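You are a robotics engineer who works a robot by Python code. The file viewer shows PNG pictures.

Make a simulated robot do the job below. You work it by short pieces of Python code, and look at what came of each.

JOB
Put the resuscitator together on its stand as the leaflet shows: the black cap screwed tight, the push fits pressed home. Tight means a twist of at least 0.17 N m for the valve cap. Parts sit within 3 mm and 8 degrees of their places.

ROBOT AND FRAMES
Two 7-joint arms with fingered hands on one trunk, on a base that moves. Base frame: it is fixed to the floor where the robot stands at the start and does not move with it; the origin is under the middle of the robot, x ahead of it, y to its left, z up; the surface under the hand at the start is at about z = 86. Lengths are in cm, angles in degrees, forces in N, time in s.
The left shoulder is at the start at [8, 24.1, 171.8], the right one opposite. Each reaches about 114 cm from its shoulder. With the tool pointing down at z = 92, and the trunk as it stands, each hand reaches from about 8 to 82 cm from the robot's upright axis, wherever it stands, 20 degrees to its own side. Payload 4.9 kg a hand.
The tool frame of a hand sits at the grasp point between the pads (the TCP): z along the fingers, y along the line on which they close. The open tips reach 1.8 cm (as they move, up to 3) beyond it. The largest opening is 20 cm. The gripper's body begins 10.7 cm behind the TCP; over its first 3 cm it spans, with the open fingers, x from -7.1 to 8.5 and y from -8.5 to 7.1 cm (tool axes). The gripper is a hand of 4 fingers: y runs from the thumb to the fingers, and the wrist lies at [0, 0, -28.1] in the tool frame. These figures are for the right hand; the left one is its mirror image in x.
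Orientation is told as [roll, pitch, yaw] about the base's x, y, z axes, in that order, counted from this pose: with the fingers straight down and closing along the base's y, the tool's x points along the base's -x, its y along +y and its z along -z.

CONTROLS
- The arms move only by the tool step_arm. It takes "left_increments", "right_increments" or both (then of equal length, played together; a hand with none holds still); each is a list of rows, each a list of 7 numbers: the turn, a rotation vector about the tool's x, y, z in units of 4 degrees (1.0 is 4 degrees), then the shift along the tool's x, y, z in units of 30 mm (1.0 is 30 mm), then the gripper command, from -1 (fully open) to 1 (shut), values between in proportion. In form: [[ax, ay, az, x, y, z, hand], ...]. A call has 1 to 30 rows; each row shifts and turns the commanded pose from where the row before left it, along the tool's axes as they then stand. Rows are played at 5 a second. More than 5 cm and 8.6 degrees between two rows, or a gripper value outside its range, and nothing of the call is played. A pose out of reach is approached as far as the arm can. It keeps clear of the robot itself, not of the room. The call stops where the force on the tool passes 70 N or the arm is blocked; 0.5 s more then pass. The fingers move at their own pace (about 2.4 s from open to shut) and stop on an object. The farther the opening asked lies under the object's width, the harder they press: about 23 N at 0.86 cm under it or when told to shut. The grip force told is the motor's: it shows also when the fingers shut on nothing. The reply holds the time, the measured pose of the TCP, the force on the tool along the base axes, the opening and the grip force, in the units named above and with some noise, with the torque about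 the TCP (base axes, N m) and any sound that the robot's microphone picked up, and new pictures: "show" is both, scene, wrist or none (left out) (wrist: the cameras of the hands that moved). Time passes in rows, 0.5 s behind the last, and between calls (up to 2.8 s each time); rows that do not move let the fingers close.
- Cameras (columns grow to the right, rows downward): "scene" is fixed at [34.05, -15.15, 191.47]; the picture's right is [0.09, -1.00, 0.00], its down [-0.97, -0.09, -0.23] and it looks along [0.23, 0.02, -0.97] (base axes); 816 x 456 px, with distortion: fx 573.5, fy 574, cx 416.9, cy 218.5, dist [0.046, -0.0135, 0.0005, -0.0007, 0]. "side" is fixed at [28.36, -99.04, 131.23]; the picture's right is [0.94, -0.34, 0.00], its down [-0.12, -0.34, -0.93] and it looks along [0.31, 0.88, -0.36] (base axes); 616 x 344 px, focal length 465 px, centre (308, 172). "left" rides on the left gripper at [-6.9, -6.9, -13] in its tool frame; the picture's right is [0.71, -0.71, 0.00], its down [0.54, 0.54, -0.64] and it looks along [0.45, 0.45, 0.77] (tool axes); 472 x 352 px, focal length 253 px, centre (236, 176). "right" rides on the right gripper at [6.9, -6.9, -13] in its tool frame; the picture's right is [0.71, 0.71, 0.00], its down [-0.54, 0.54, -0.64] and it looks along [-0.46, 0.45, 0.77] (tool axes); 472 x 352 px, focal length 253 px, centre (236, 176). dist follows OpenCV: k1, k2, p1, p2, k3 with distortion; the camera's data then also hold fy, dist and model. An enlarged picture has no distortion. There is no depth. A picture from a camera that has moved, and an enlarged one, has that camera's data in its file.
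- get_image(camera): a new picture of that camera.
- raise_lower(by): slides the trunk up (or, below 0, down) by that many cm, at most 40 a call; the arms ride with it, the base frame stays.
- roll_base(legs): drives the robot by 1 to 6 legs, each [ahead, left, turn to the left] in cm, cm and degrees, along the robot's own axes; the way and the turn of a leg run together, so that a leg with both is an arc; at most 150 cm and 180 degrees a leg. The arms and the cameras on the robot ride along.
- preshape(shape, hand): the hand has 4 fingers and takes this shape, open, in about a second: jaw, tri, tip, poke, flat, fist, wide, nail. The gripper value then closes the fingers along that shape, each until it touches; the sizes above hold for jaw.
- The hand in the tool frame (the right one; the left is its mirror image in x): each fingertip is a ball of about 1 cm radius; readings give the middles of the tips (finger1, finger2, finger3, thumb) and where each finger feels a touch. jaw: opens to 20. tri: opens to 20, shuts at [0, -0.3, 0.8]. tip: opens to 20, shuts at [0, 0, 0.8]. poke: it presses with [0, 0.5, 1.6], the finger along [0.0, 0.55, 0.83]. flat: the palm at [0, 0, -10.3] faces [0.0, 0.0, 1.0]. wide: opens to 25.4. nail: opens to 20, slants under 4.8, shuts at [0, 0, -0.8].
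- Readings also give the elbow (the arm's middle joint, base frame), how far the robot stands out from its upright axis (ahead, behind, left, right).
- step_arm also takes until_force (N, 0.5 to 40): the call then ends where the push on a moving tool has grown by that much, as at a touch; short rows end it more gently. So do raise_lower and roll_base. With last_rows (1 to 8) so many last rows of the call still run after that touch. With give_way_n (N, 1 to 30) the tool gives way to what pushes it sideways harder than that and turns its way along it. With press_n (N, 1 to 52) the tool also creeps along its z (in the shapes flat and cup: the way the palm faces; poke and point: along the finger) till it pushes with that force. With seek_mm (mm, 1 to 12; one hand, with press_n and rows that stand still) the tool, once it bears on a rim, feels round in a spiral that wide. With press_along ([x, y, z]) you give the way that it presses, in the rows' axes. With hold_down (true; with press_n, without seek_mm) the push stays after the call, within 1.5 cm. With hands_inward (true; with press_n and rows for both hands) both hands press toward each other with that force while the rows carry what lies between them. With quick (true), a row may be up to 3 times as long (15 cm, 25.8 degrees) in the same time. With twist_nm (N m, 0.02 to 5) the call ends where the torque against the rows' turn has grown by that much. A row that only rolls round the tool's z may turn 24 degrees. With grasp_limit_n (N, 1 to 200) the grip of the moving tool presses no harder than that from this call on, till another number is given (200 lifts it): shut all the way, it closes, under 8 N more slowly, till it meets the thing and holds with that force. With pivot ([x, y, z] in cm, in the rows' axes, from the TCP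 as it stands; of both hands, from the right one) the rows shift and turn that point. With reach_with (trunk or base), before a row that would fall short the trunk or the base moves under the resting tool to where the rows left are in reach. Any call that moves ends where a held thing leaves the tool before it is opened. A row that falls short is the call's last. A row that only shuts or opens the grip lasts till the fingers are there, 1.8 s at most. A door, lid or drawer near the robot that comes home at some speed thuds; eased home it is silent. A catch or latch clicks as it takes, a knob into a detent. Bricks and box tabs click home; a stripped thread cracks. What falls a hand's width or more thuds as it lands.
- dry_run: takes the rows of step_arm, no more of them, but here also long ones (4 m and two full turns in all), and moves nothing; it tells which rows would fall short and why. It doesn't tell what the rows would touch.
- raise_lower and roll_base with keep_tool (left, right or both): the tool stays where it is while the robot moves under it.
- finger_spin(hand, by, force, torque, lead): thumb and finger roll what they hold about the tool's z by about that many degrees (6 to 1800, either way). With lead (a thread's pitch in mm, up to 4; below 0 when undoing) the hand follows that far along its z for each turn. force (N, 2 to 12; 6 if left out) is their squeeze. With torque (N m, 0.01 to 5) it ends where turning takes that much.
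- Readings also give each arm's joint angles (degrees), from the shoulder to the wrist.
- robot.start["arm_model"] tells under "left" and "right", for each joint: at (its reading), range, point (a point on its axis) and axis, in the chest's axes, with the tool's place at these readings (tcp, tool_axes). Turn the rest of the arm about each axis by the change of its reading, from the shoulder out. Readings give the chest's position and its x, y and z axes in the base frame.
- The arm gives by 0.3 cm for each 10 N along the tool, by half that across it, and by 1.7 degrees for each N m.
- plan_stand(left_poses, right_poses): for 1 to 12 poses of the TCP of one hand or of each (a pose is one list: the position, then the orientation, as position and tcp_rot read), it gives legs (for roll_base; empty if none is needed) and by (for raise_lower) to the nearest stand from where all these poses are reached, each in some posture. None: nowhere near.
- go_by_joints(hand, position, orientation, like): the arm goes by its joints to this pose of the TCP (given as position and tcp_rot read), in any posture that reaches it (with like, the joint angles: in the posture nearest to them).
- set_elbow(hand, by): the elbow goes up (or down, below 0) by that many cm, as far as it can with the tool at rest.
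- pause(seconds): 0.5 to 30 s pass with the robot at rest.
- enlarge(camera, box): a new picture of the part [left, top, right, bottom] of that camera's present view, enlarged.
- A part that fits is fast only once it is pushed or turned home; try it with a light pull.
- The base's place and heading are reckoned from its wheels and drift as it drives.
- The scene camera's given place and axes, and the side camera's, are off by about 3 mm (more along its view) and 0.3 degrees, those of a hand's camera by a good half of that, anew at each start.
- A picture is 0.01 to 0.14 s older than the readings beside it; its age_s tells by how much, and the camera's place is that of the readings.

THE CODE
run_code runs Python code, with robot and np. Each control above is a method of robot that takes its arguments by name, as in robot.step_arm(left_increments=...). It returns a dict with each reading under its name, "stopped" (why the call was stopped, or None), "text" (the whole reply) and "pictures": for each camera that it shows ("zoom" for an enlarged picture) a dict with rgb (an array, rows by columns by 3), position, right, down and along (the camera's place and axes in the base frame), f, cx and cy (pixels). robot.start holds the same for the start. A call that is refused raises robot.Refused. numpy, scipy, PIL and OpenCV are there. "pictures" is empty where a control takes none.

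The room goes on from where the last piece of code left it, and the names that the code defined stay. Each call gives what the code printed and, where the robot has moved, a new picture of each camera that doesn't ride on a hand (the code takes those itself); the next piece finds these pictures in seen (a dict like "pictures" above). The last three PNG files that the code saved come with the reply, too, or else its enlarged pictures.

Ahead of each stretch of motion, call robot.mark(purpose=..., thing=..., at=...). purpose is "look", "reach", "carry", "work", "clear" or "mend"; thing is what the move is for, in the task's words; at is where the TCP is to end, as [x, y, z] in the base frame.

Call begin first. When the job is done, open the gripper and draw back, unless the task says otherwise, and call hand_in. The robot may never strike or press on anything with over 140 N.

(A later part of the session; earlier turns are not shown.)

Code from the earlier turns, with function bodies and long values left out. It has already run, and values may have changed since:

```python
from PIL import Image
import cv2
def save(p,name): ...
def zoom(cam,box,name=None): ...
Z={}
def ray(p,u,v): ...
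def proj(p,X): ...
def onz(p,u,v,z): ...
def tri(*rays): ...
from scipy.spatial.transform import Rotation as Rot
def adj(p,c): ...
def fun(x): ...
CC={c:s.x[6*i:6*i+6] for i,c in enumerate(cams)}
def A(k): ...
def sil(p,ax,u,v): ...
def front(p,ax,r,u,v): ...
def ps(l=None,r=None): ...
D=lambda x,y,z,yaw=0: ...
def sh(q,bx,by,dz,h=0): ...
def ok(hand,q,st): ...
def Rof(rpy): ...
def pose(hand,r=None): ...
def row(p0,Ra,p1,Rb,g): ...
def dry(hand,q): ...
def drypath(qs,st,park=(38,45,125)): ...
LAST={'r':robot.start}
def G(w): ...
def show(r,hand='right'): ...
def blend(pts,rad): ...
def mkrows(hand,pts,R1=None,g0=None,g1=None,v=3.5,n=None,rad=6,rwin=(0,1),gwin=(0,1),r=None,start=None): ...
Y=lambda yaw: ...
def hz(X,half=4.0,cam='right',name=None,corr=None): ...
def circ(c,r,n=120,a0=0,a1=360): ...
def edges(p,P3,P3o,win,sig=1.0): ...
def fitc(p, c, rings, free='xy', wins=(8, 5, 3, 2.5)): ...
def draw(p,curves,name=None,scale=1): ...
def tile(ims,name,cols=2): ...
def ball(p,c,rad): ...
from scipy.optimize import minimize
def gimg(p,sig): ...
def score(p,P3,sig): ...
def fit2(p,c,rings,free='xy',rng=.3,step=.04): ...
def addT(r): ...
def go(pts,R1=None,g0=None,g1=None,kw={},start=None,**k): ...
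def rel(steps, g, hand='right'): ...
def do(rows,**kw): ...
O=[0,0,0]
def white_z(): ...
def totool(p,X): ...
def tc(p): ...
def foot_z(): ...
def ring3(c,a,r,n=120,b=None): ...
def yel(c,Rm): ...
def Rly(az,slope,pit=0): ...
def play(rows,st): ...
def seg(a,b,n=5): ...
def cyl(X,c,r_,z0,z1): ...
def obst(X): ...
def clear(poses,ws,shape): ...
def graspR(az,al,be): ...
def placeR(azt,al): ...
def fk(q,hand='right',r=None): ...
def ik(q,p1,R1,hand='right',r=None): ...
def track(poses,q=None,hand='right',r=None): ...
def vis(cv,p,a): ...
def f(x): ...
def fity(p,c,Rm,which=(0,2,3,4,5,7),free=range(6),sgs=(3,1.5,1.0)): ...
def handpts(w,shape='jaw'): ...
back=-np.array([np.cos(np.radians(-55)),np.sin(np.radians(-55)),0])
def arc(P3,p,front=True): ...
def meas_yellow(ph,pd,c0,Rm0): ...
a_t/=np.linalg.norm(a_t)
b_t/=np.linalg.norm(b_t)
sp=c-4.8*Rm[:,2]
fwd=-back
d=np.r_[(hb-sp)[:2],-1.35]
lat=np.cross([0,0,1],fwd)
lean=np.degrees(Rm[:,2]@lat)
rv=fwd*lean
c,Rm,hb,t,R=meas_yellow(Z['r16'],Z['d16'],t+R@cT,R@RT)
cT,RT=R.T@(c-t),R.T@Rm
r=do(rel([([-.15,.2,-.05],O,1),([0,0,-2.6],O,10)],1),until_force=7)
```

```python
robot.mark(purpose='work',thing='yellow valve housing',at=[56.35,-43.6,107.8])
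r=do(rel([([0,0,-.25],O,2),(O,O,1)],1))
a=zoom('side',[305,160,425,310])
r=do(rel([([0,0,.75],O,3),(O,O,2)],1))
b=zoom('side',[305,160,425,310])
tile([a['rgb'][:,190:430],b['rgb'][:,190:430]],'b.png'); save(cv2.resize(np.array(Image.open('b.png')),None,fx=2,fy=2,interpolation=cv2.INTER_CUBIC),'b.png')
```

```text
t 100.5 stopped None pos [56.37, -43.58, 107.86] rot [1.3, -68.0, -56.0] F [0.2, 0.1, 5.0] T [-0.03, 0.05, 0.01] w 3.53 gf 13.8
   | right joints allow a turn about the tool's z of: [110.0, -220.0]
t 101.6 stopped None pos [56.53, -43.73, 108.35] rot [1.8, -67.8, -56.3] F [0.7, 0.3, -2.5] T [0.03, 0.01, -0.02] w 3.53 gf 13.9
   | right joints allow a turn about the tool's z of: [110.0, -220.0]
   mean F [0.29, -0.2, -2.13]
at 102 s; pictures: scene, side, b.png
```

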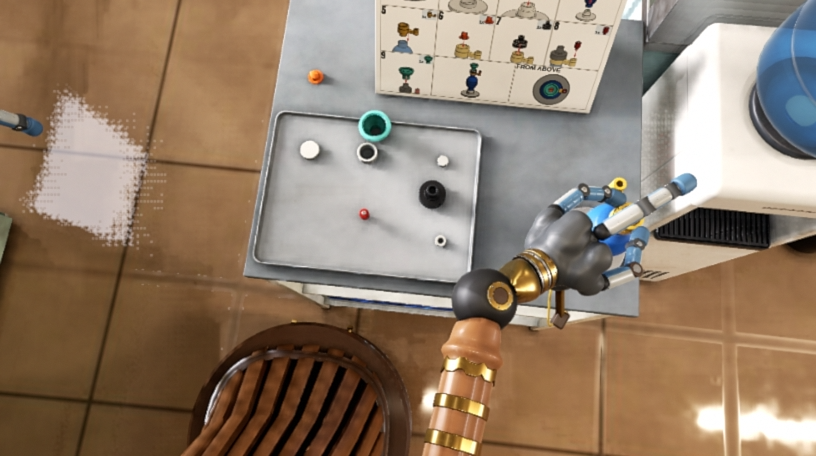

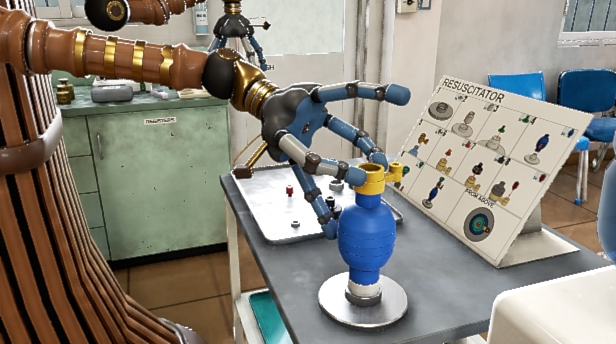

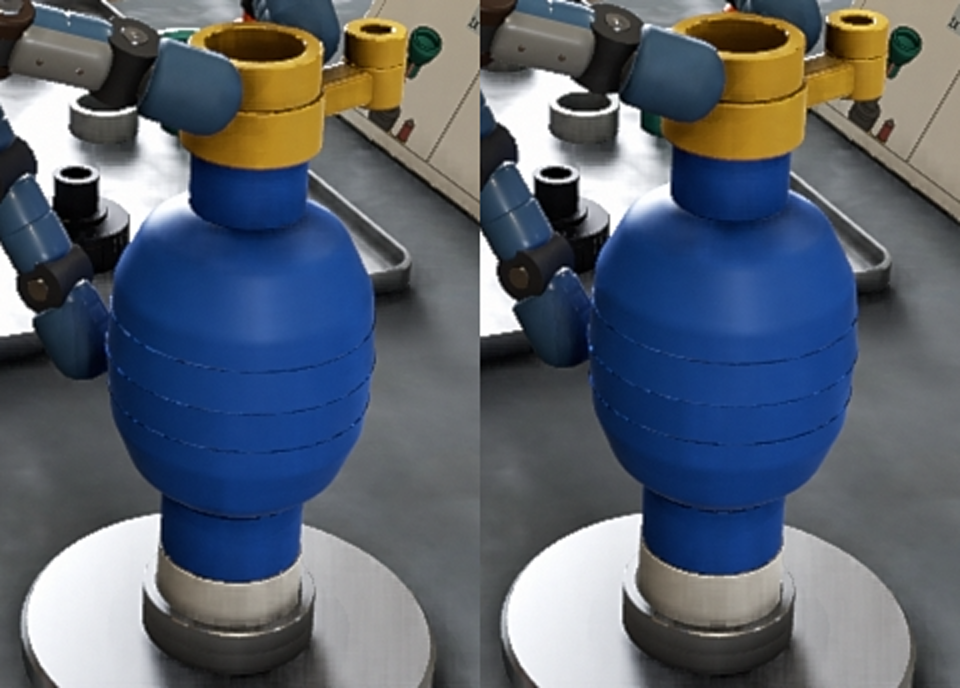

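```python
robot.mark(purpose='clear',thing='yellow valve housing',at=[50.7,-35.4,112])
r=do(rel([([-.08,.06,-.55],O,2)],1)+[[0,0,0,0,0,0,G(5.0)]])
print(r['right_fingertips'],r.get('right_touch'))
p0,Ra=pose('right',r)
if not r.get('right_touch'):
    r=go([p0-10.5*Ra[:,2]],None,G(5.0),G(12),gwin=(.4,1),n=6)
    r=show(robot.preshape(shape='jaw',hand='right'))
q=adj(robot.start['pictures']['side'],CC['d'])
for (u,v,yy) in [(443,77,-1.75),(592,114,-44.4)]:
    o,d=ray(q,u,v); print('leaflet top',(o+d*(yy-o[1])/d[1]).round(1))
Z['d18']=zoom('side',[312,150,424,214],'a.png'); Z['s18']=zoom('scene',[555,165,691,255],'b.png'); Z['s18o']=zoom('scene',[250,40,386,116],'c.png')
```

```text
t 103.5 stopped None pos [56.35, -43.73, 107.97] rot [1.5, -67.8, -56.3] F [0.3, -0.8, 0.1] T [-0.02, 0.01, -0.01] w 4.94 gf 0.1
   | right joints allow a turn about the tool's z of: [110.0, -220.0]
[[14.33, -0.05, -0.94], [0.01, 3.48, 0.8], [-14.38, 0.06, -1.25], [-0.02, -3.39, 0.87]] None
t 105.2 stopped None pos [50.83, -35.74, 111.82] rot [1.5, -67.8, -56.3] F [0.3, -0.5, 0.9] T [0.03, -0.01, -0.02] w 10.41 gf 0.0
   | right joints allow a turn about the tool's z of: [90.0, -220.0]
t 106.1 stopped None pos [50.84, -35.75, 111.79] rot [1.5, -67.8, -56.3] F [0.9, -0.1, -0.6] T [0.01, 0.0, 0.0] w 19.27 gf 0.0
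leaflet top [ 98.1  -1.8 112. ]
leaflet top [ 97.  -44.4 112.9]
at 106 s; pictures: scene, side, a.png, b.png, c.png
```

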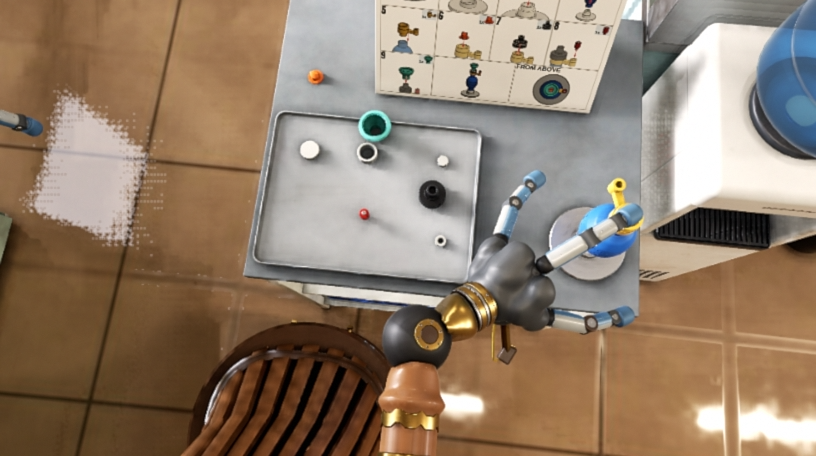

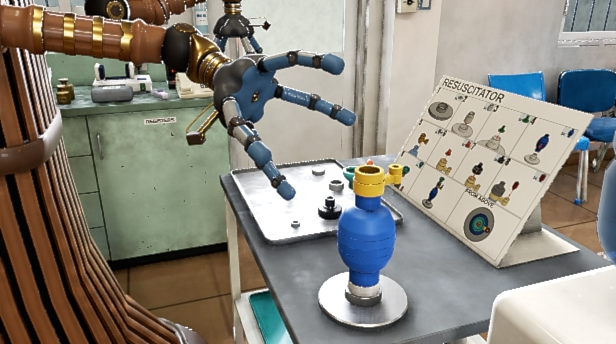

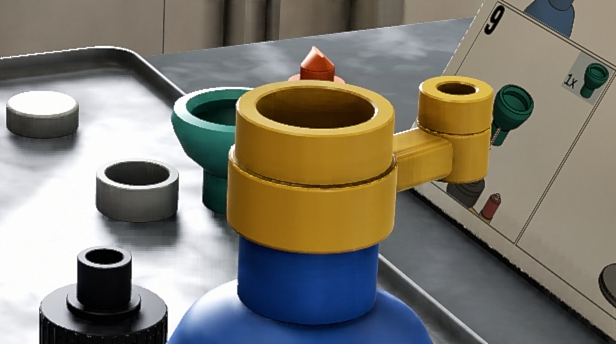

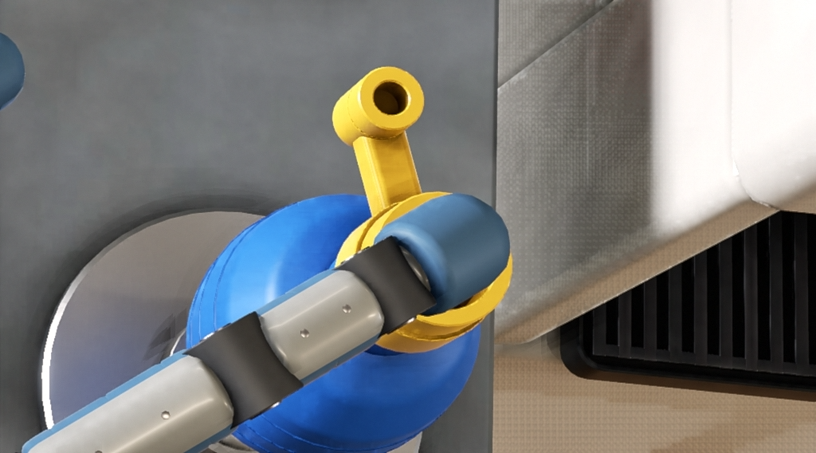

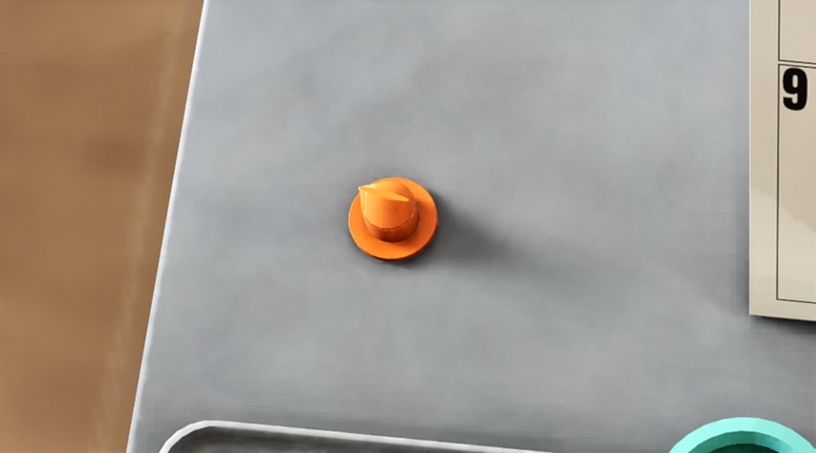

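```python
q=adj(Z['s18o'],CC['s']); e0,e1=onz(q,409,199,88.15),onz(q,359,187,88.15); ridge=np.degrees(np.arctan2(*(e1-e0)[1::-1])); print(e0.round(2),e1.round(2),ridge)
rows=mkrows('right',[[62,-16,112],[85.85,10.35,107.5]],Y(ridge-135),G(12),G(3.6),gwin=(0,.4),rwin=(.1,.75),rad=12,v=3.8)
PP=play(rows,pose('right',LAST['r'])); print(len(rows),clear(PP,[max(3.6,19.5-1.6*i) for i in range(len(PP))],'jaw')); print(track(PP).round(0)[[0,5,10,15,-1]])
t_=robot.dry_run(right_increments=rows)['text'].split('\n')[0]; print(t_)
if t_.startswith('every'):
    robot.mark(purpose='reach',thing='orange duckbill valve',at=[85.8,10.35,88.5])
    r=do(rows); print(r['right_joint angles'],r['right_elbow'])
    if r['stopped'] is None and np.linalg.norm(np.array(r['right_position'])-[85.85,10.35,107.5])<1:
        r=show(robot.raise_lower(by=-14))
        p,t,R=tc(hz([85.8,10.35,87],3,name='a.png'))
        x,c=fit2(p,[85.8,10.35,86.3],[(1.51,0)],'xy',rng=.6); print(x.round(2),t.round(2)); draw(p,c,'a.png',2)
```

```text
[85.44  9.48 88.15] [85.71 11.18 88.15] 81.03247535922476
22 {'bag': (9.0, 'f1', 0), 'table': (14.3, 'f1', 0), 'rim': (15.3, 'f1', 0), 'cap': (16.1, 'f1', 6), 'red': (20.0, 'f1', 9), 'mask': (16.0, 'th', 16), 'leaf': (9.8, 'f3', 19)}
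[[ -11.  -35.   10.  116.  -63.  -55.   -4.    0.]
 [ -10.  -26.    1.  118.  -53.  -69.  -16.    0.]
 [  -8.   -3.   -4.  112.  -24.  -97.  -30.    0.]
 [  -9.   21.   -2.   82.    1. -103.  -25.    0.]
 [ -15.   36.   -3.   57.    2.  -92.  -18.    0.]]
every row is in reach
t 111.2 stopped None pos [85.52, 10.43, 107.8] rot [0.2, 0.0, -53.9] F [-0.3, -0.3, -0.2] T [-0.03, -0.01, 0.02] w 3.58 gf 0.0
   | right joints allow a turn about the tool's z of: [210.0, -170.0]
[-14.9, 33.8, -4.0, 61.0, 2.2, -94.3, -18.0] [45.75, -2.02, 136.54]
t 113.5 stopped None pos [85.67, 10.63, 93.85] rot [0.2, 0.0, -53.9] F [-0.5, 0.0, 0.1] T [-0.01, 0.02, 0.03] w 3.58 gf 0.0
[85.78 10.26 86.3   1.51] [85.59 10.62 93.88]
at 114 s; pictures: scene, side, a.png
```

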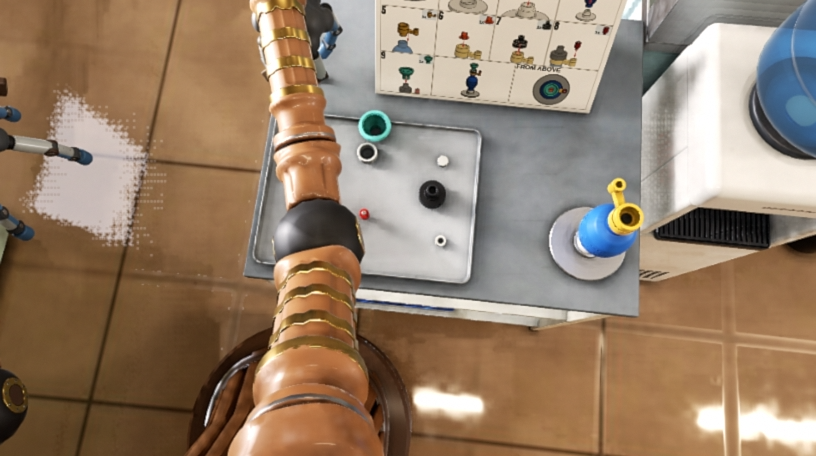

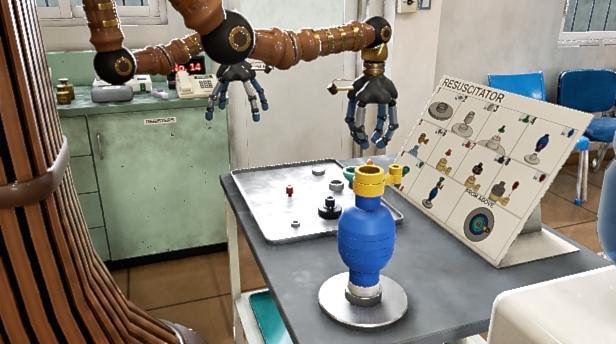

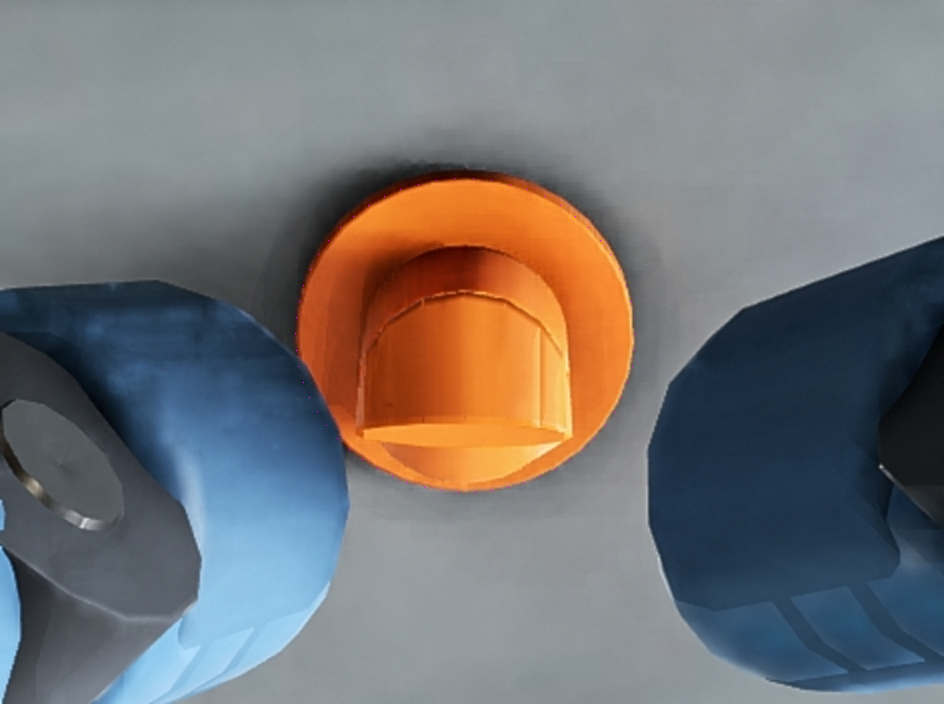

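```python
print('ridge',sil(p,x[:2],465/2,433/2),'seam',front(p,x[:2],.9,462/2,294/2),'base',front(p,x[:2],.9,465/2,246/2),'flange bottom',front(p,x[:2],1.51,465/2,171/2))
e0,e1=onz(p,357/2,432/2,88.2),onz(p,573/2,436/2,88.2); ridge=np.degrees(np.arctan2(*(e1-e0)[1::-1])); print(ridge,np.linalg.norm(e1-e0))
d=np.r_[x[:2]-t[:2],88.55-t[2]]
r=do(rel([([d[0],d[1],d[2]*.5],O,3),([0,0,d[2]*.5],O,4)],G(3.6)))
p,t,R=tc(hz([85.8,10.3,87],2.6,name='a.png'))
x,c=fit2(p,[x[0],x[1],86.3],[(1.51,0)],'xyz',rng=.3); print(x.round(2),t.round(2),(R.T@(x[:3]-t)).round(2)); draw(p,c,'a.png',2)
x,c=fit2(p,[x[0],x[1],86.3],[(1.51,0)],'xy',rng=.3); print(x.round(2),t.round(2),(R.T@(x[:3]-t)).round(2))
print('ridge',sil(p,x[:2],465/2,433/2))
```

```text
ridge (0.01, 87.96) seam 87.23 base 86.3 flange bottom 86.15
79.83100675049224 1.7887649318240642
t 115.5 stopped None pos [85.86, 10.33, 88.4] rot [0.2, 0.0, -53.9] F [-0.5, -0.1, 0.2] T [0.01, 0.01, 0.0] w 3.58 gf 0.0
   | right joints allow a turn about the tool's z of: [200.0, -160.0]
[85.78 10.23 86.13  1.51] [85.65 10.3  88.38] [-0.13  0.06  2.24]
[85.69 10.24 86.3   1.51] [85.65 10.3  88.38] [-0.07 -0.01  2.08]
ridge (0.01, 87.89)
at 115 s; pictures: scene, side, a.png
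```

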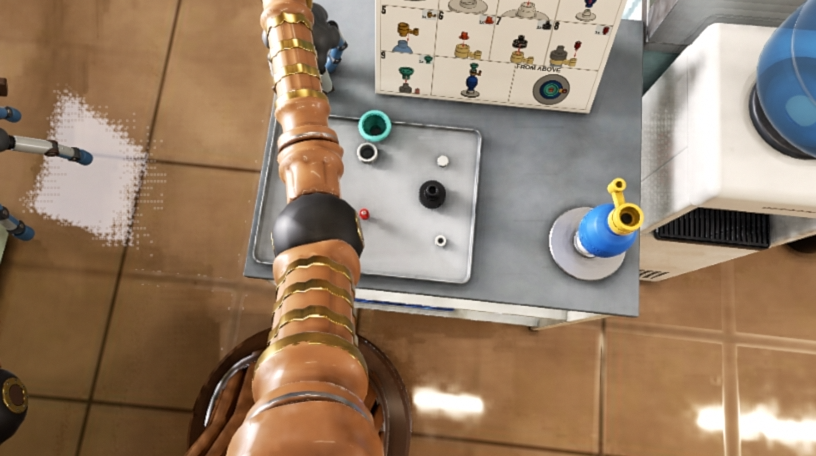

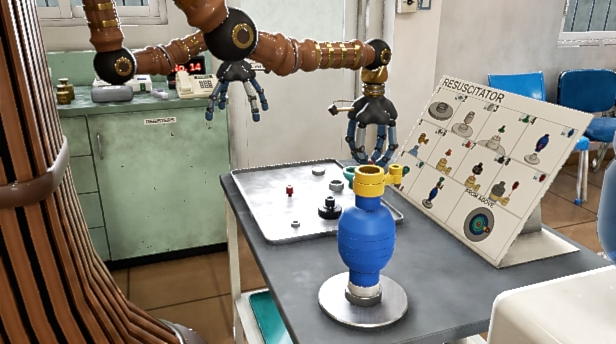

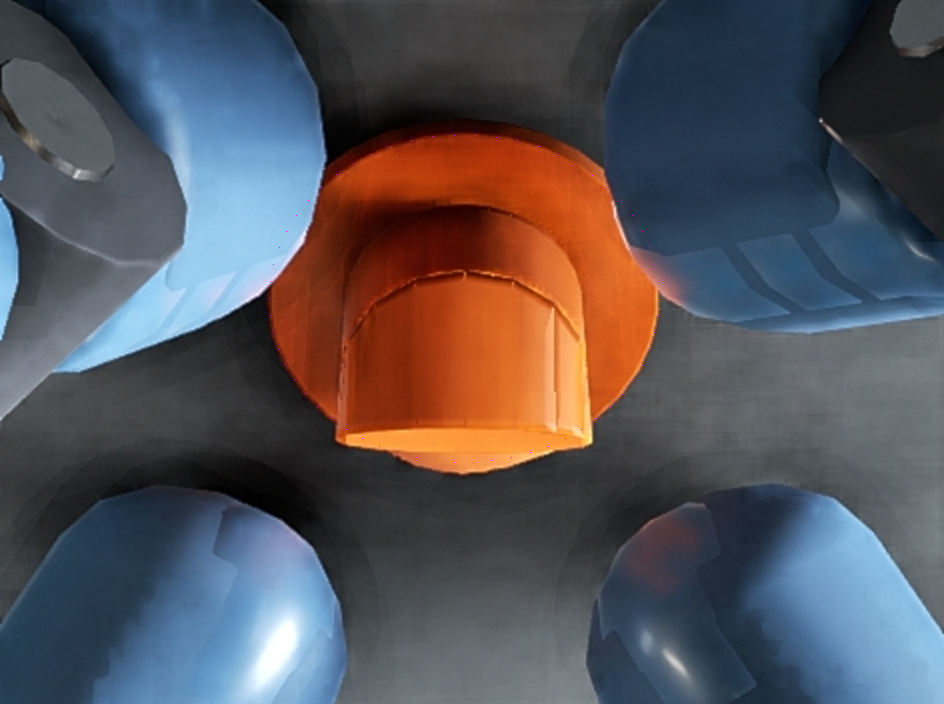

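```python
r=do([[0,0,0,0,0,0,1]]*2,grasp_limit_n=5)
print(r['right_fingertips'],r.get('right_touch'))
Z['r19']=hz([85.8,10.3,87],2.6); p,t,R=tc(Z['r19'])
xo,c=fit2(p,[x[0],x[1],86.3],[(1.51,0,150,190)],'xy',rng=.2); print(xo.round(2),t.round(2),(R.T@(xo[:3]-t)).round(2)); draw(p,c,'a.png',2)
```

```text
t 117.1 stopped None pos [85.86, 10.33, 88.44] rot [0.2, 0.0, -53.9] F [0.0, -0.1, 0.4] T [0.01, 0.02, -0.01] w 0.92 gf 3.5
   | right joints allow a turn about the tool's z of: [200.0, -160.0]
   mean F [0.04, -0.09, 0.53]
[[1.74, -0.06, 0.8], [-0.05, 1.79, 0.76], [-1.46, 0.02, 0.92], [0.0, -1.4, 0.98]] [[1.02, 0.15, 1.17], [0.14, 1.06, 1.15], [-0.75, 0.07, 1.14], [0.0, -0.69, 1.07]]
[85.82 10.27 86.3   1.51] [85.65 10.3  88.42] [-0.13  0.11  2.12]
at 117 s; pictures: scene, side, a.png
```

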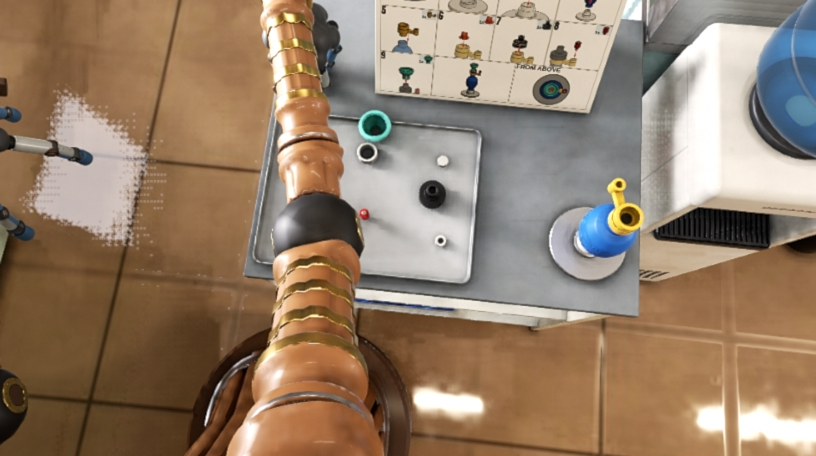

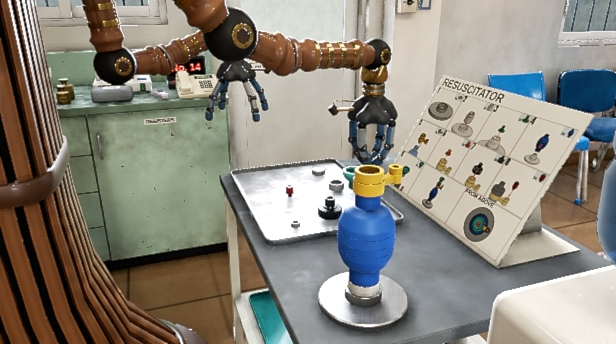

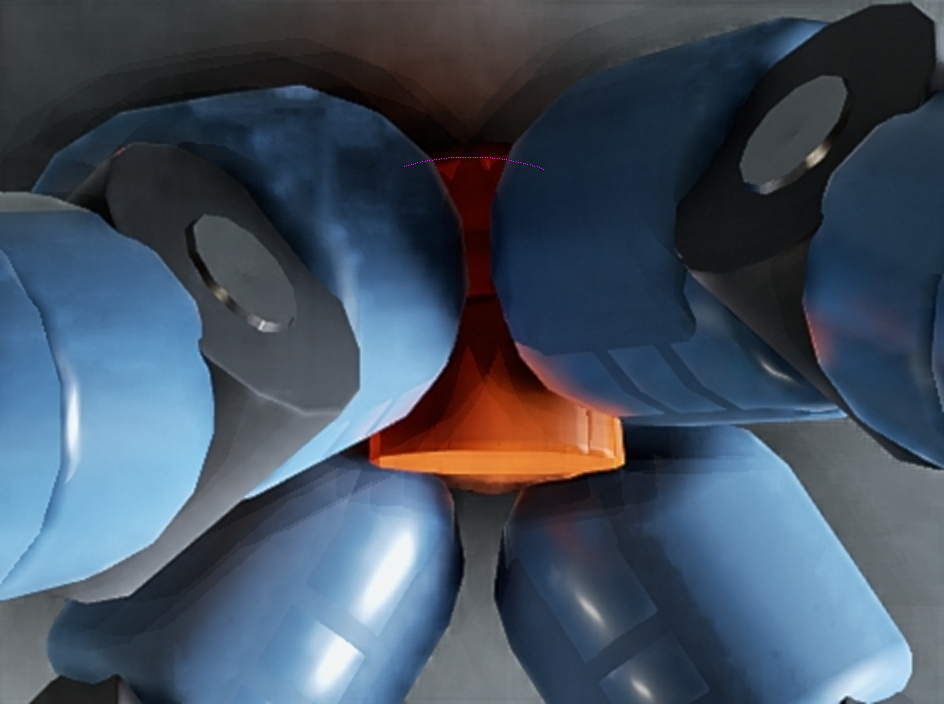

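```python
def yellow_fixed(zt=107.87):
    s=adj(zoom('scene',[555,165,691,255]),CC['s']); d=adj(zoom('side',[318,150,420,208]),CC['d'])
    xs,cs=fit2(s,[57.1,-44.3,zt],[(2.03,0),(1.56,0)],'xy',rng=.5); xd,cd=fit2(d,[57.15,-44.1,zt],[(2.03,0),(1.56,0)],'xy',rng=.5)
    return s,d,xs,xd
s_,d_,xs,xd=yellow_fixed(); print(xs.round(2),xd.round(2))
xa,ca=fit2(s_,xs[:3]+[5.0,1.29,-.65],[(1.0,0),(.54,0)],'xy',rng=.4); armaz=np.degrees(np.arctan2(*(xa[:2]-xs[:2])[::-1])); print('arm',armaz,np.linalg.norm(xa[:2]-xs[:2]))
print('tri',tri(ray(s_,*proj(s_,xs[:3])),ray(d_,*proj(d_,xd[:3]))))
robot.mark(purpose='carry',thing='orange duckbill valve',at=[57.05,-44.35,109.8])
r=show(robot.raise_lower(by=16)); print(r.get('right_touch'))
if r.get('right_touch') and r['stopped'] is None:
    p0,Ra=pose('right',r)
    rows=mkrows('right',[[76,-6,112],[57.05,-44.35,115],[57.05,-44.35,112.2]],Rot.from_euler('z',armaz-ridge,degrees=True).as_matrix()@Y(-53.9),1,rwin=(.1,.85),rad=6,v=3.6)
    PP=play(rows,(p0,Ra)); print(len(rows),clear(PP,[1.5]*len(PP),'jaw')); print(track(PP).round(0)[[0,5,10,15,-1]])
    t_=robot.dry_run(right_increments=rows)['text'].split('\n')[0]; print(t_)
    if t_.startswith('every'):
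        r=do(rows); print(r['right_joint angles'],r['right_fingertips'],r.get('right_touch'))
        Z['r20']=hz([57.05,-44.35,108.5],4,name='a.png'); Z['d20']=zoom('side',[318,135,420,193],'b.png')
```

```text
[ 57.05 -44.71 107.87   2.03   1.56] [ 57.3  -43.8  107.87   2.03   1.56]
arm 15.693323729483225 5.246459419299056
tri (array([ 56.92411705, -44.58251236, 108.21070364]), [0.03065186518121771, 0.03065186518120789])
t 119.6 stopped None pos [85.86, 10.37, 104.44] rot [0.2, 0.0, -53.9] F [-0.7, 0.4, 0.3] T [0.04, -0.01, 0.0] w 1.07 gf 4.0
[[0.98, 0.15, 1.09], [0.09, 1.09, 1.11], [-0.64, 0.09, 1.14], [-0.05, -0.54, 1.0]]
26 {'bag': (5.4, 'f1', 25), 'table': (16.5, 'th', 0), 'rim': (23.7, 'f3', 13), 'cap': (20.7, 'th', 12), 'red': (25.4, 'th', 7), 'mask': (15.4, 'th', 4), 'leaf': (9.0, 'f3', 2)}
[[ -15.   36.   -3.   50.    2.  -86.  -19.    0.]
 [ -10.   25.   -1.   72.    1.  -97.  -21.    0.]
 [  -3.   14.    5.   94.   -1. -108.  -13.    0.]
 [   6.    9.   14.  103.   -2. -112.  -10.    0.]
 [  20.   11.   24.   99.   -5. -109.  -18.    0.]]
every row is in reach
t 125.7 stopped None pos [56.83, -44.44, 111.91] rot [-0.1, -0.1, -118.3] F [0.5, -0.7, -0.1] T [-0.04, 0.02, 0.01] w 0.97 gf 5.0
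   | right joints allow a turn about the tool's z of: [250.0, -160.0]
[21.0, 10.4, 23.7, 99.9, -4.4, -109.3, -18.0] [[1.64, 0.01, 0.7], [0.05, 1.68, 0.84], [-1.43, 0.05, 0.82], [0.01, -1.32, 0.8]] [[0.92, 0.05, 1.05], [0.03, 1.0, 1.15], [-0.72, 0.08, 1.03], [-0.02, -0.59, 1.12]]
at 126 s; pictures: scene, side, a.png, b.png
```

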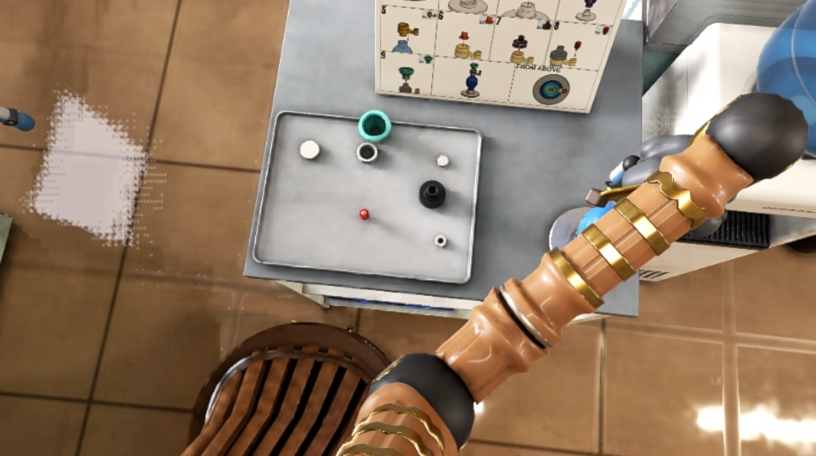

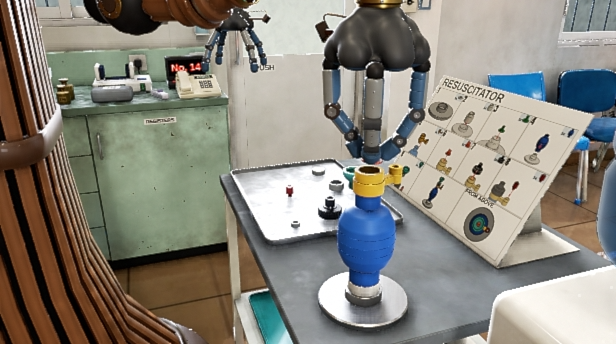

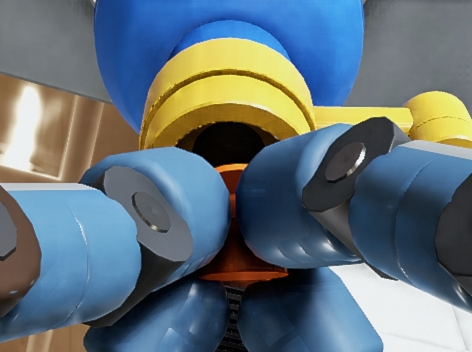

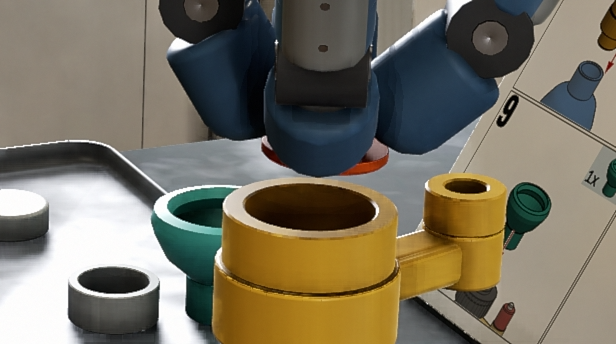

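```python
def meas_orange(ph,pd,zt=108.1):
    p,t,R=tc(ph); q=adj(pd,CC['d'])
    ca=np.degrees(np.arctan2(*(p['position']-t)[1::-1]))
    xy,cy=fit2(p,[57.05,-44.35,zt],[(2.03,0,ca-55,ca+55),(1.56,0,ca-35,ca+35),(2.19,-1.4,ca-70,ca+70),(2.19,-3.1,ca-70,ca+60)],'xyz',rng=.4)
    xd,cd=fit2(q,[56.95,-44.55,108.2],[(2.03,0,150,340),(1.56,0,150,340),(2.19,-1.4,170,320)],'xy',rng=.3)
    q=dict(q); q['position']=q['position']-(xd[:3]-xy[:3])
    def mk(y):
        ax=np.array([y[3],y[4],1]); ax/=np.linalg.norm(ax); c=t+R@[.1,.15,2.12]+y[:3]
        return c,ax,[ring3(c,ax,1.51,240,b=[1,0,0]),ring3(c-.19*ax,ax,1.51,240,b=[1,0,0])]
    def sel(P3,a0,a1):
        i=np.arange(int(a0/1.5),int(a1/1.5))%240; return P3[i]
    def g(y):
        c,ax,cv=mk(y)
        s=sum(score(p,sel(P3,ca-8,ca+8),sg) for P3 in cv)*3+score(q,sel(cv[1],150,195),sg)+score(q,sel(cv[1],280,335),sg)+score(q,sel(cv[0],130,190),sg)+score(q,sel(cv[0],290,350),sg)
        return -s+(y[2]/.08)**2*3+((y[3]/.04)**2+(y[4]/.04)**2)*3
    best=None
    for dx in (-.15,0,.15):
      for dy in (-.15,0,.15):
        y=np.array([dx,dy,0,0,0.])
        for sg in (2,1.0): o=minimize(g,y,method='Nelder-Mead',options=dict(initial_simplex=np.vstack([y,y+np.diag([.05,.05,.05,.02,.02])]),xatol=2e-3,fatol=1e-1)); y=o.x
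        if best is None or o.fun<best[0]: best=(o.fun,y)
    c,ax,cv=mk(best[1]); yc=[circ(xy[:3],2.03),circ(xy[:3],1.56)]
    draw(p,cy+cv,'a.png',2); draw(q,yc+cv,'b.png',2)
    print('yellow',xy[:3].round(2),'side',xd[:3].round(2),'tool',t.round(2),'flange top',c.round(2),'tilt',np.degrees(ax[:2]).round(1),'in tool',(R.T@(c-t)).round(2),'offset',(c-xy[:3]).round(2))
    return p,t,R,c,xy[:3]
p,t,R,c,yt=meas_orange(Z['r20'],Z['d20'])
print('ridge centre',onz(p,246,276,c[2]+1.7).round(2))
```

```text
yellow [ 56.87 -44.33 108.61] side [ 56.91 -44.54 108.2 ] tool [ 56.99 -44.5  111.99] flange top [ 57.13 -44.48 110.16] tilt [3.5 2.5] in tool [0.09 0.12 1.84] offset [ 0.26 -0.15  1.54]
ridge centre [ 57.26 -44.36 111.86]
at 126 s; pictures: a.png, b.png
```

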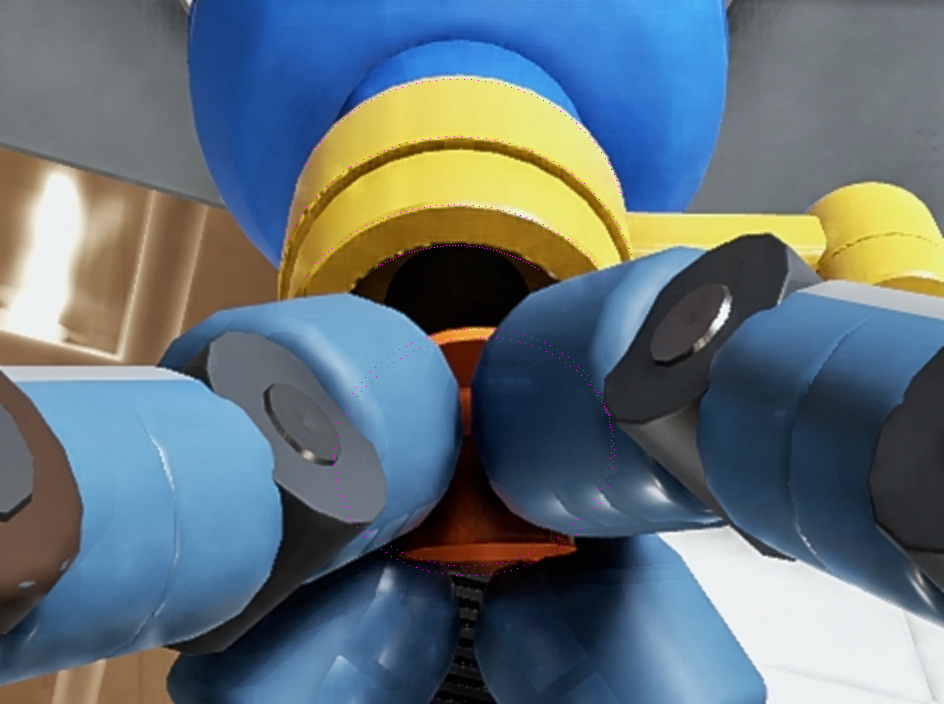

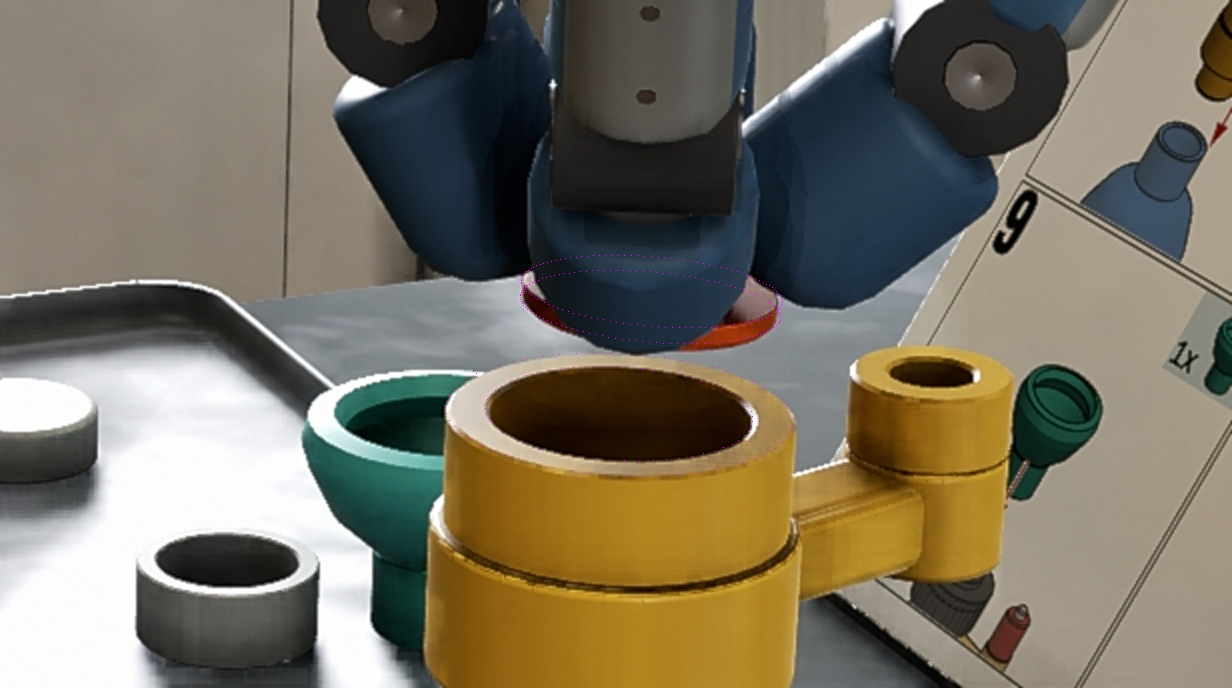

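```python
r=do(rel([([-.27,.12,-.9],[.8,-1.7,0],3,[.1,0,-2.2])],1))
Z['r21']=hz([57.05,-44.35,108.5],3.5,name='a.png'); Z['d21']=zoom('side',[318,135,420,193],'b.png')
p,t,R=tc(Z['r21']); ca=np.degrees(np.arctan2(*(p['position']-t)[1::-1]))
xy,cy=fit2(p,[57.0,-44.4,108.15],[(2.03,0,ca-50,ca+50),(2.19,-1.4,ca-70,ca+70),(2.19,-3.1,ca-70,ca+60)],'xy',rng=.4)
print(xy.round(2),t.round(2),'touch centre',(t+R@[.12,.19,1.1]-xy[:3]).round(2),'flange',(t+R@[.09,.12,2.12]-xy[:3]).round(2))
draw(p,cy,'a.png',2); draw(Z['d21'],[],'b.png',2)
```

```text
t 126.7 stopped None pos [56.82, -44.26, 111.21] rot [1.1, 1.6, -118.1] F [0.3, 0.7, 0.5] T [0.03, 0.01, 0.01] w 0.97 gf 5.2
   | right joints allow a turn about the tool's z of: [250.0, -150.0]
[ 57.1  -44.48 108.15   2.03   2.19   2.19] [ 56.95 -44.24 111.18] touch centre [0.11 0.26 1.94] flange [0.06 0.28 0.92]
at 127 s; pictures: scene, side, a.png, b.png
```

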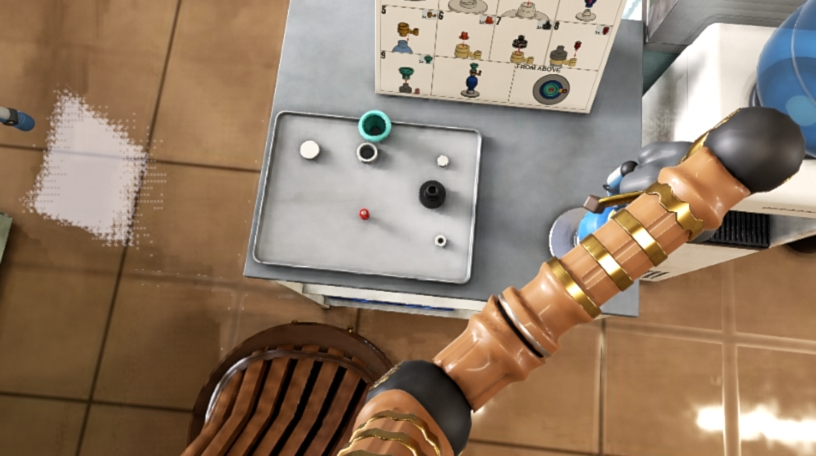

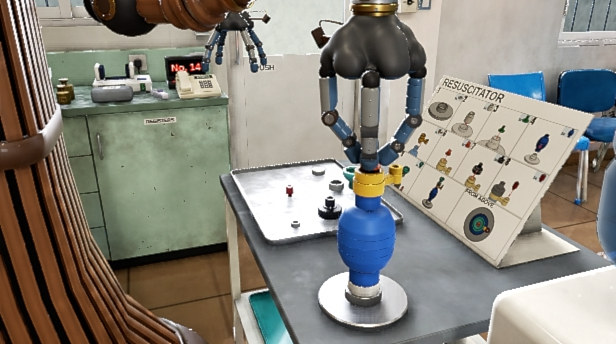

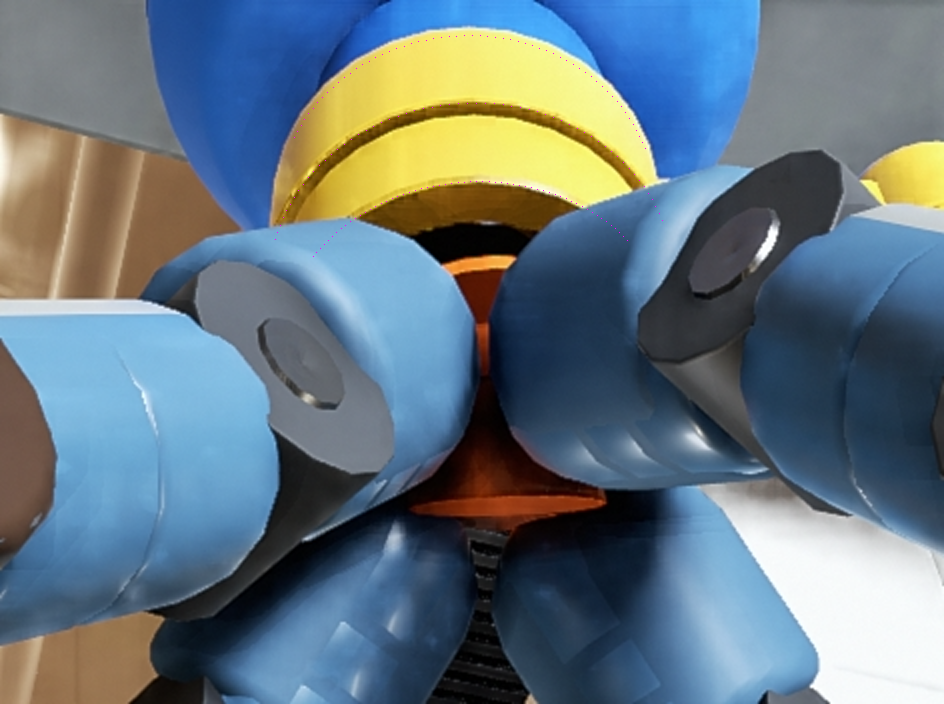

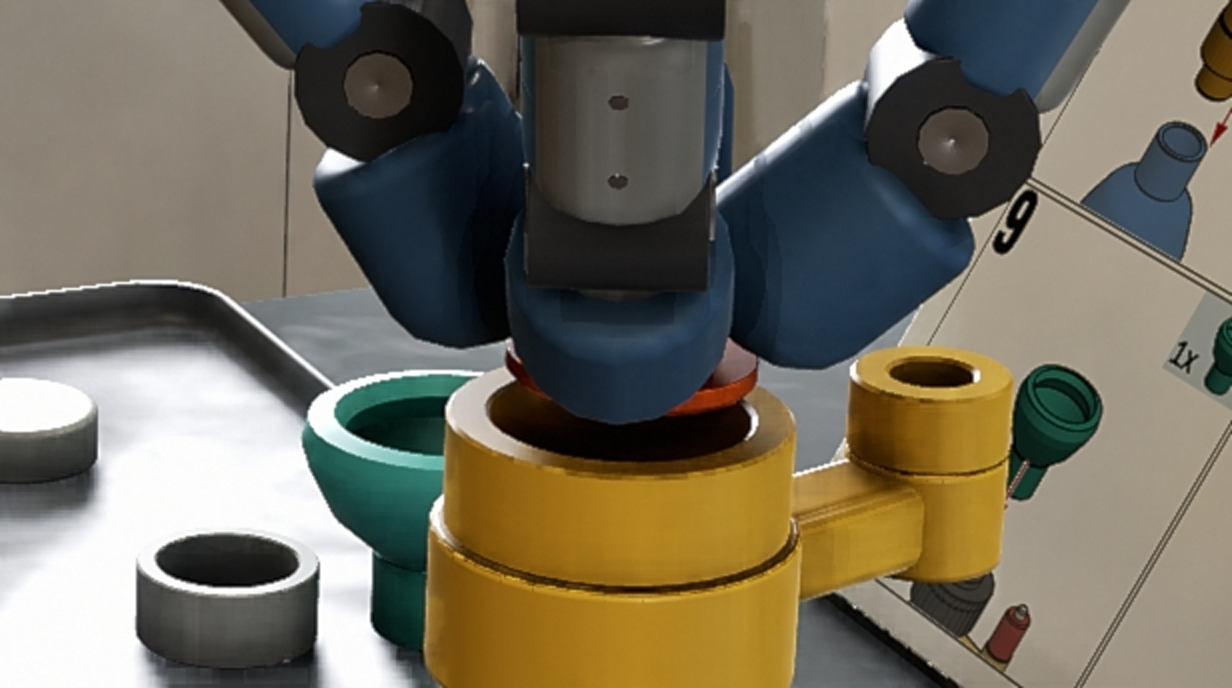

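```python
def meas_orange(ph,pd,zt=108.15):
    p,t,R=tc(ph); q=adj(pd,CC['d'])
    ca=np.degrees(np.arctan2(*(p['position']-t)[1::-1]))
    xy,cy=fit2(p,[57.05,-44.4,zt],[(1.56,0,ca-22,ca+22),(2.03,0,ca-40,ca+40),(2.19,-1.4,ca-70,ca+70),(2.19,-3.1,ca-70,ca+60)],'xy',rng=.4)
    xd,cd=fit2(q,[56.91,-44.54,108.2],[(2.03,0,150,340),(1.56,0,150,340),(2.19,-1.4,170,320)],'xy',rng=.1)
    q=dict(q); q['position']=q['position']-(xd[:3]-xy[:3])
    def mk(y):
        ax=np.array([y[3],y[4],1]); ax/=np.linalg.norm(ax); c=t+R@[.1,.15,2.12]+y[:3]
        return c,ax,[ring3(c,ax,y[5],240,b=[1,0,0]),ring3(c-y[6]*ax,ax,y[5],240,b=[1,0,0])]
    def sel(P3,a0,a1): return P3[np.arange(int(a0/1.5),int(a1/1.5))%240]
    def g(y):
        c,ax,cv=mk(y)
        s=sum(score(p,sel(P3,ca-10,ca+10),sg) for P3 in cv)*3+2*score(q,sel(cv[1],160,185),sg)+score(q,sel(cv[1],270,330),sg)+score(q,sel(cv[0],135,175),sg)+score(q,sel(cv[0],285,365),sg)
        return -s+(y[2]/.15)**2*3+((y[3]/.06)**2+(y[4]/.06)**2)*3+((y[5]-1.49)/.02)**2*3+((y[6]-.18)/.03)**2*3
    res=[]
    for dx in (-.1,.1):
      for dy in (-.15,0,.15):
       for dz in (-.1,.1):
        y=np.array([dx,dy,dz,0,0.,1.49,.18])
        for sg in (2,1.0,1.0): o=minimize(g,y,method='Nelder-Mead',options=dict(initial_simplex=np.vstack([y,y+np.diag([.05,.05,.05,.02,.02,.02,.02])]),xatol=2e-3,fatol=1e-1)); y=o.x
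        res.append((o.fun,y))
    res.sort(key=lambda a:a[0])
    for fv,y in res[:4]:
        c,ax,cv=mk(y); print(round(fv),'offset',(c-xy[:3]).round(2),'tilt',np.degrees(ax[:2]).round(1),y[5:].round(2),'in tool',(R.T@(c-t)).round(2))
    c,ax,cv=mk(res[0][1]); yc=[circ(xy[:3],2.03),circ(xy[:3],1.56)]
    draw(p,cy+cv,'a.png',2); save(draw(q,yc+cv,None,4)[560:1000,840:1640],'b.png')
    return p,t,R,c,xy[:3]
p,t,R,c,yt=meas_orange(Z['r21'],Z['d21'])
```

```text
-1597 offset [0.15 0.05 0.71] tilt [3.9 2.4] [1.48 0.23] in tool [-0.08  0.3   2.33]
-1597 offset [0.15 0.05 0.71] tilt [3.9 2.4] [1.48 0.23] in tool [-0.08  0.3   2.33]
-1597 offset [0.15 0.04 0.71] tilt [3.9 2.5] [1.48 0.23] in tool [-0.08  0.3   2.33]
-1446 offset [0.08 0.08 0.78] tilt [3.2 7.4] [1.4  0.26] in tool [-0.08  0.23  2.25]
at 127 s; pictures: a.png, b.png
```

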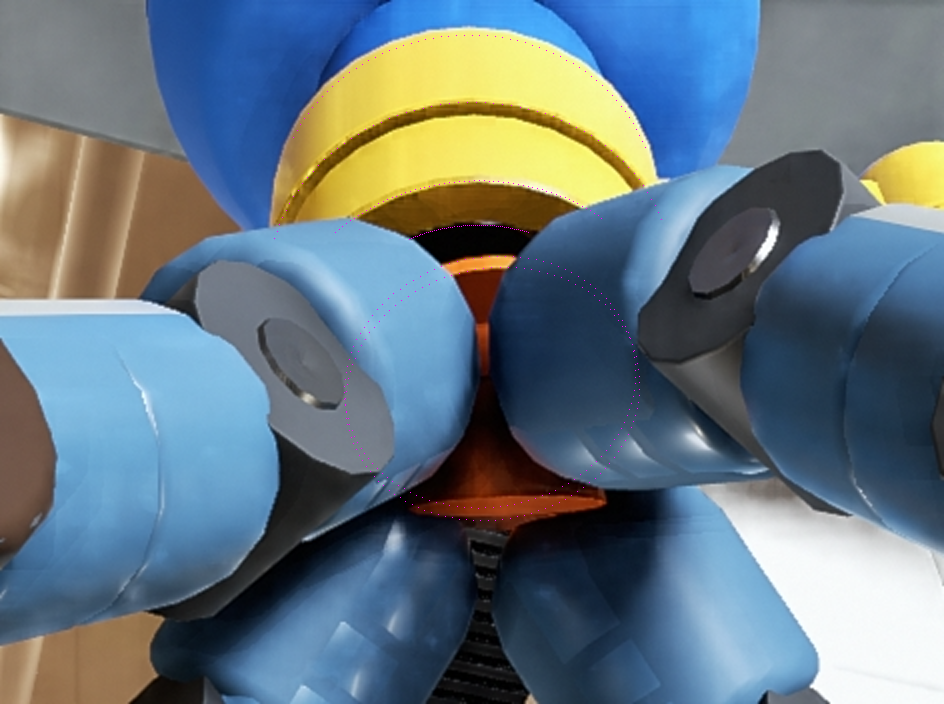

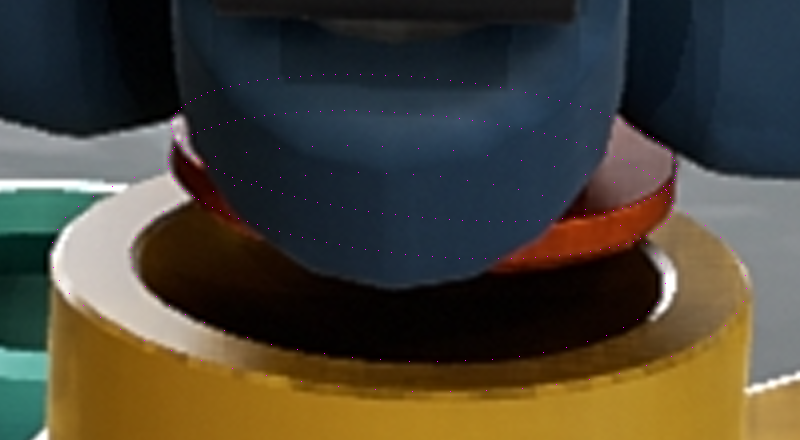

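```python
r=do(rel([([-.14,-.05,-.1],O,1),([0,0,-1.05],O,5)],1),until_force=2.5)
print(r['right_fingertips'],r.get('right_touch'))
Z['r22']=hz([57.05,-44.35,108.5],3.5); Z['d22']=zoom('side',[318,135,420,193])
draw(Z['r22'],[],'a.png',2); draw(Z['d22'],[],'b.png',2)
```

```text
t 128.6 stopped stopped in row 6 (right hand): the force on the tool changed by as much as was asked; the commanded pose now lies on the row's line, as far along as the tool got pos [56.61, -44.46, 110.28] rot [1.1, 1.5, -118.1] F [-0.5, -0.3, -0.4] T [0.02, 0.0, -0.03] w 1.03 gf 4.8
   | right joints allow a turn about the tool's z of: [250.0, -150.0]
   | stopped in row 6 (right hand): the force on the tool changed by as much as was asked; the commanded pose now lies on the row's line, as far along as the tool got
[[1.64, 0.01, 0.7], [0.05, 1.68, 0.84], [-1.43, 0.05, 0.82], [0.01, -1.32, 0.8]] [[0.89, 0.15, 1.09], [0.08, 1.01, 1.06], [-0.78, 0.02, 1.12], [0.05, -0.58, 0.99]]
at 129 s; pictures: scene, side, a.png, b.png
```

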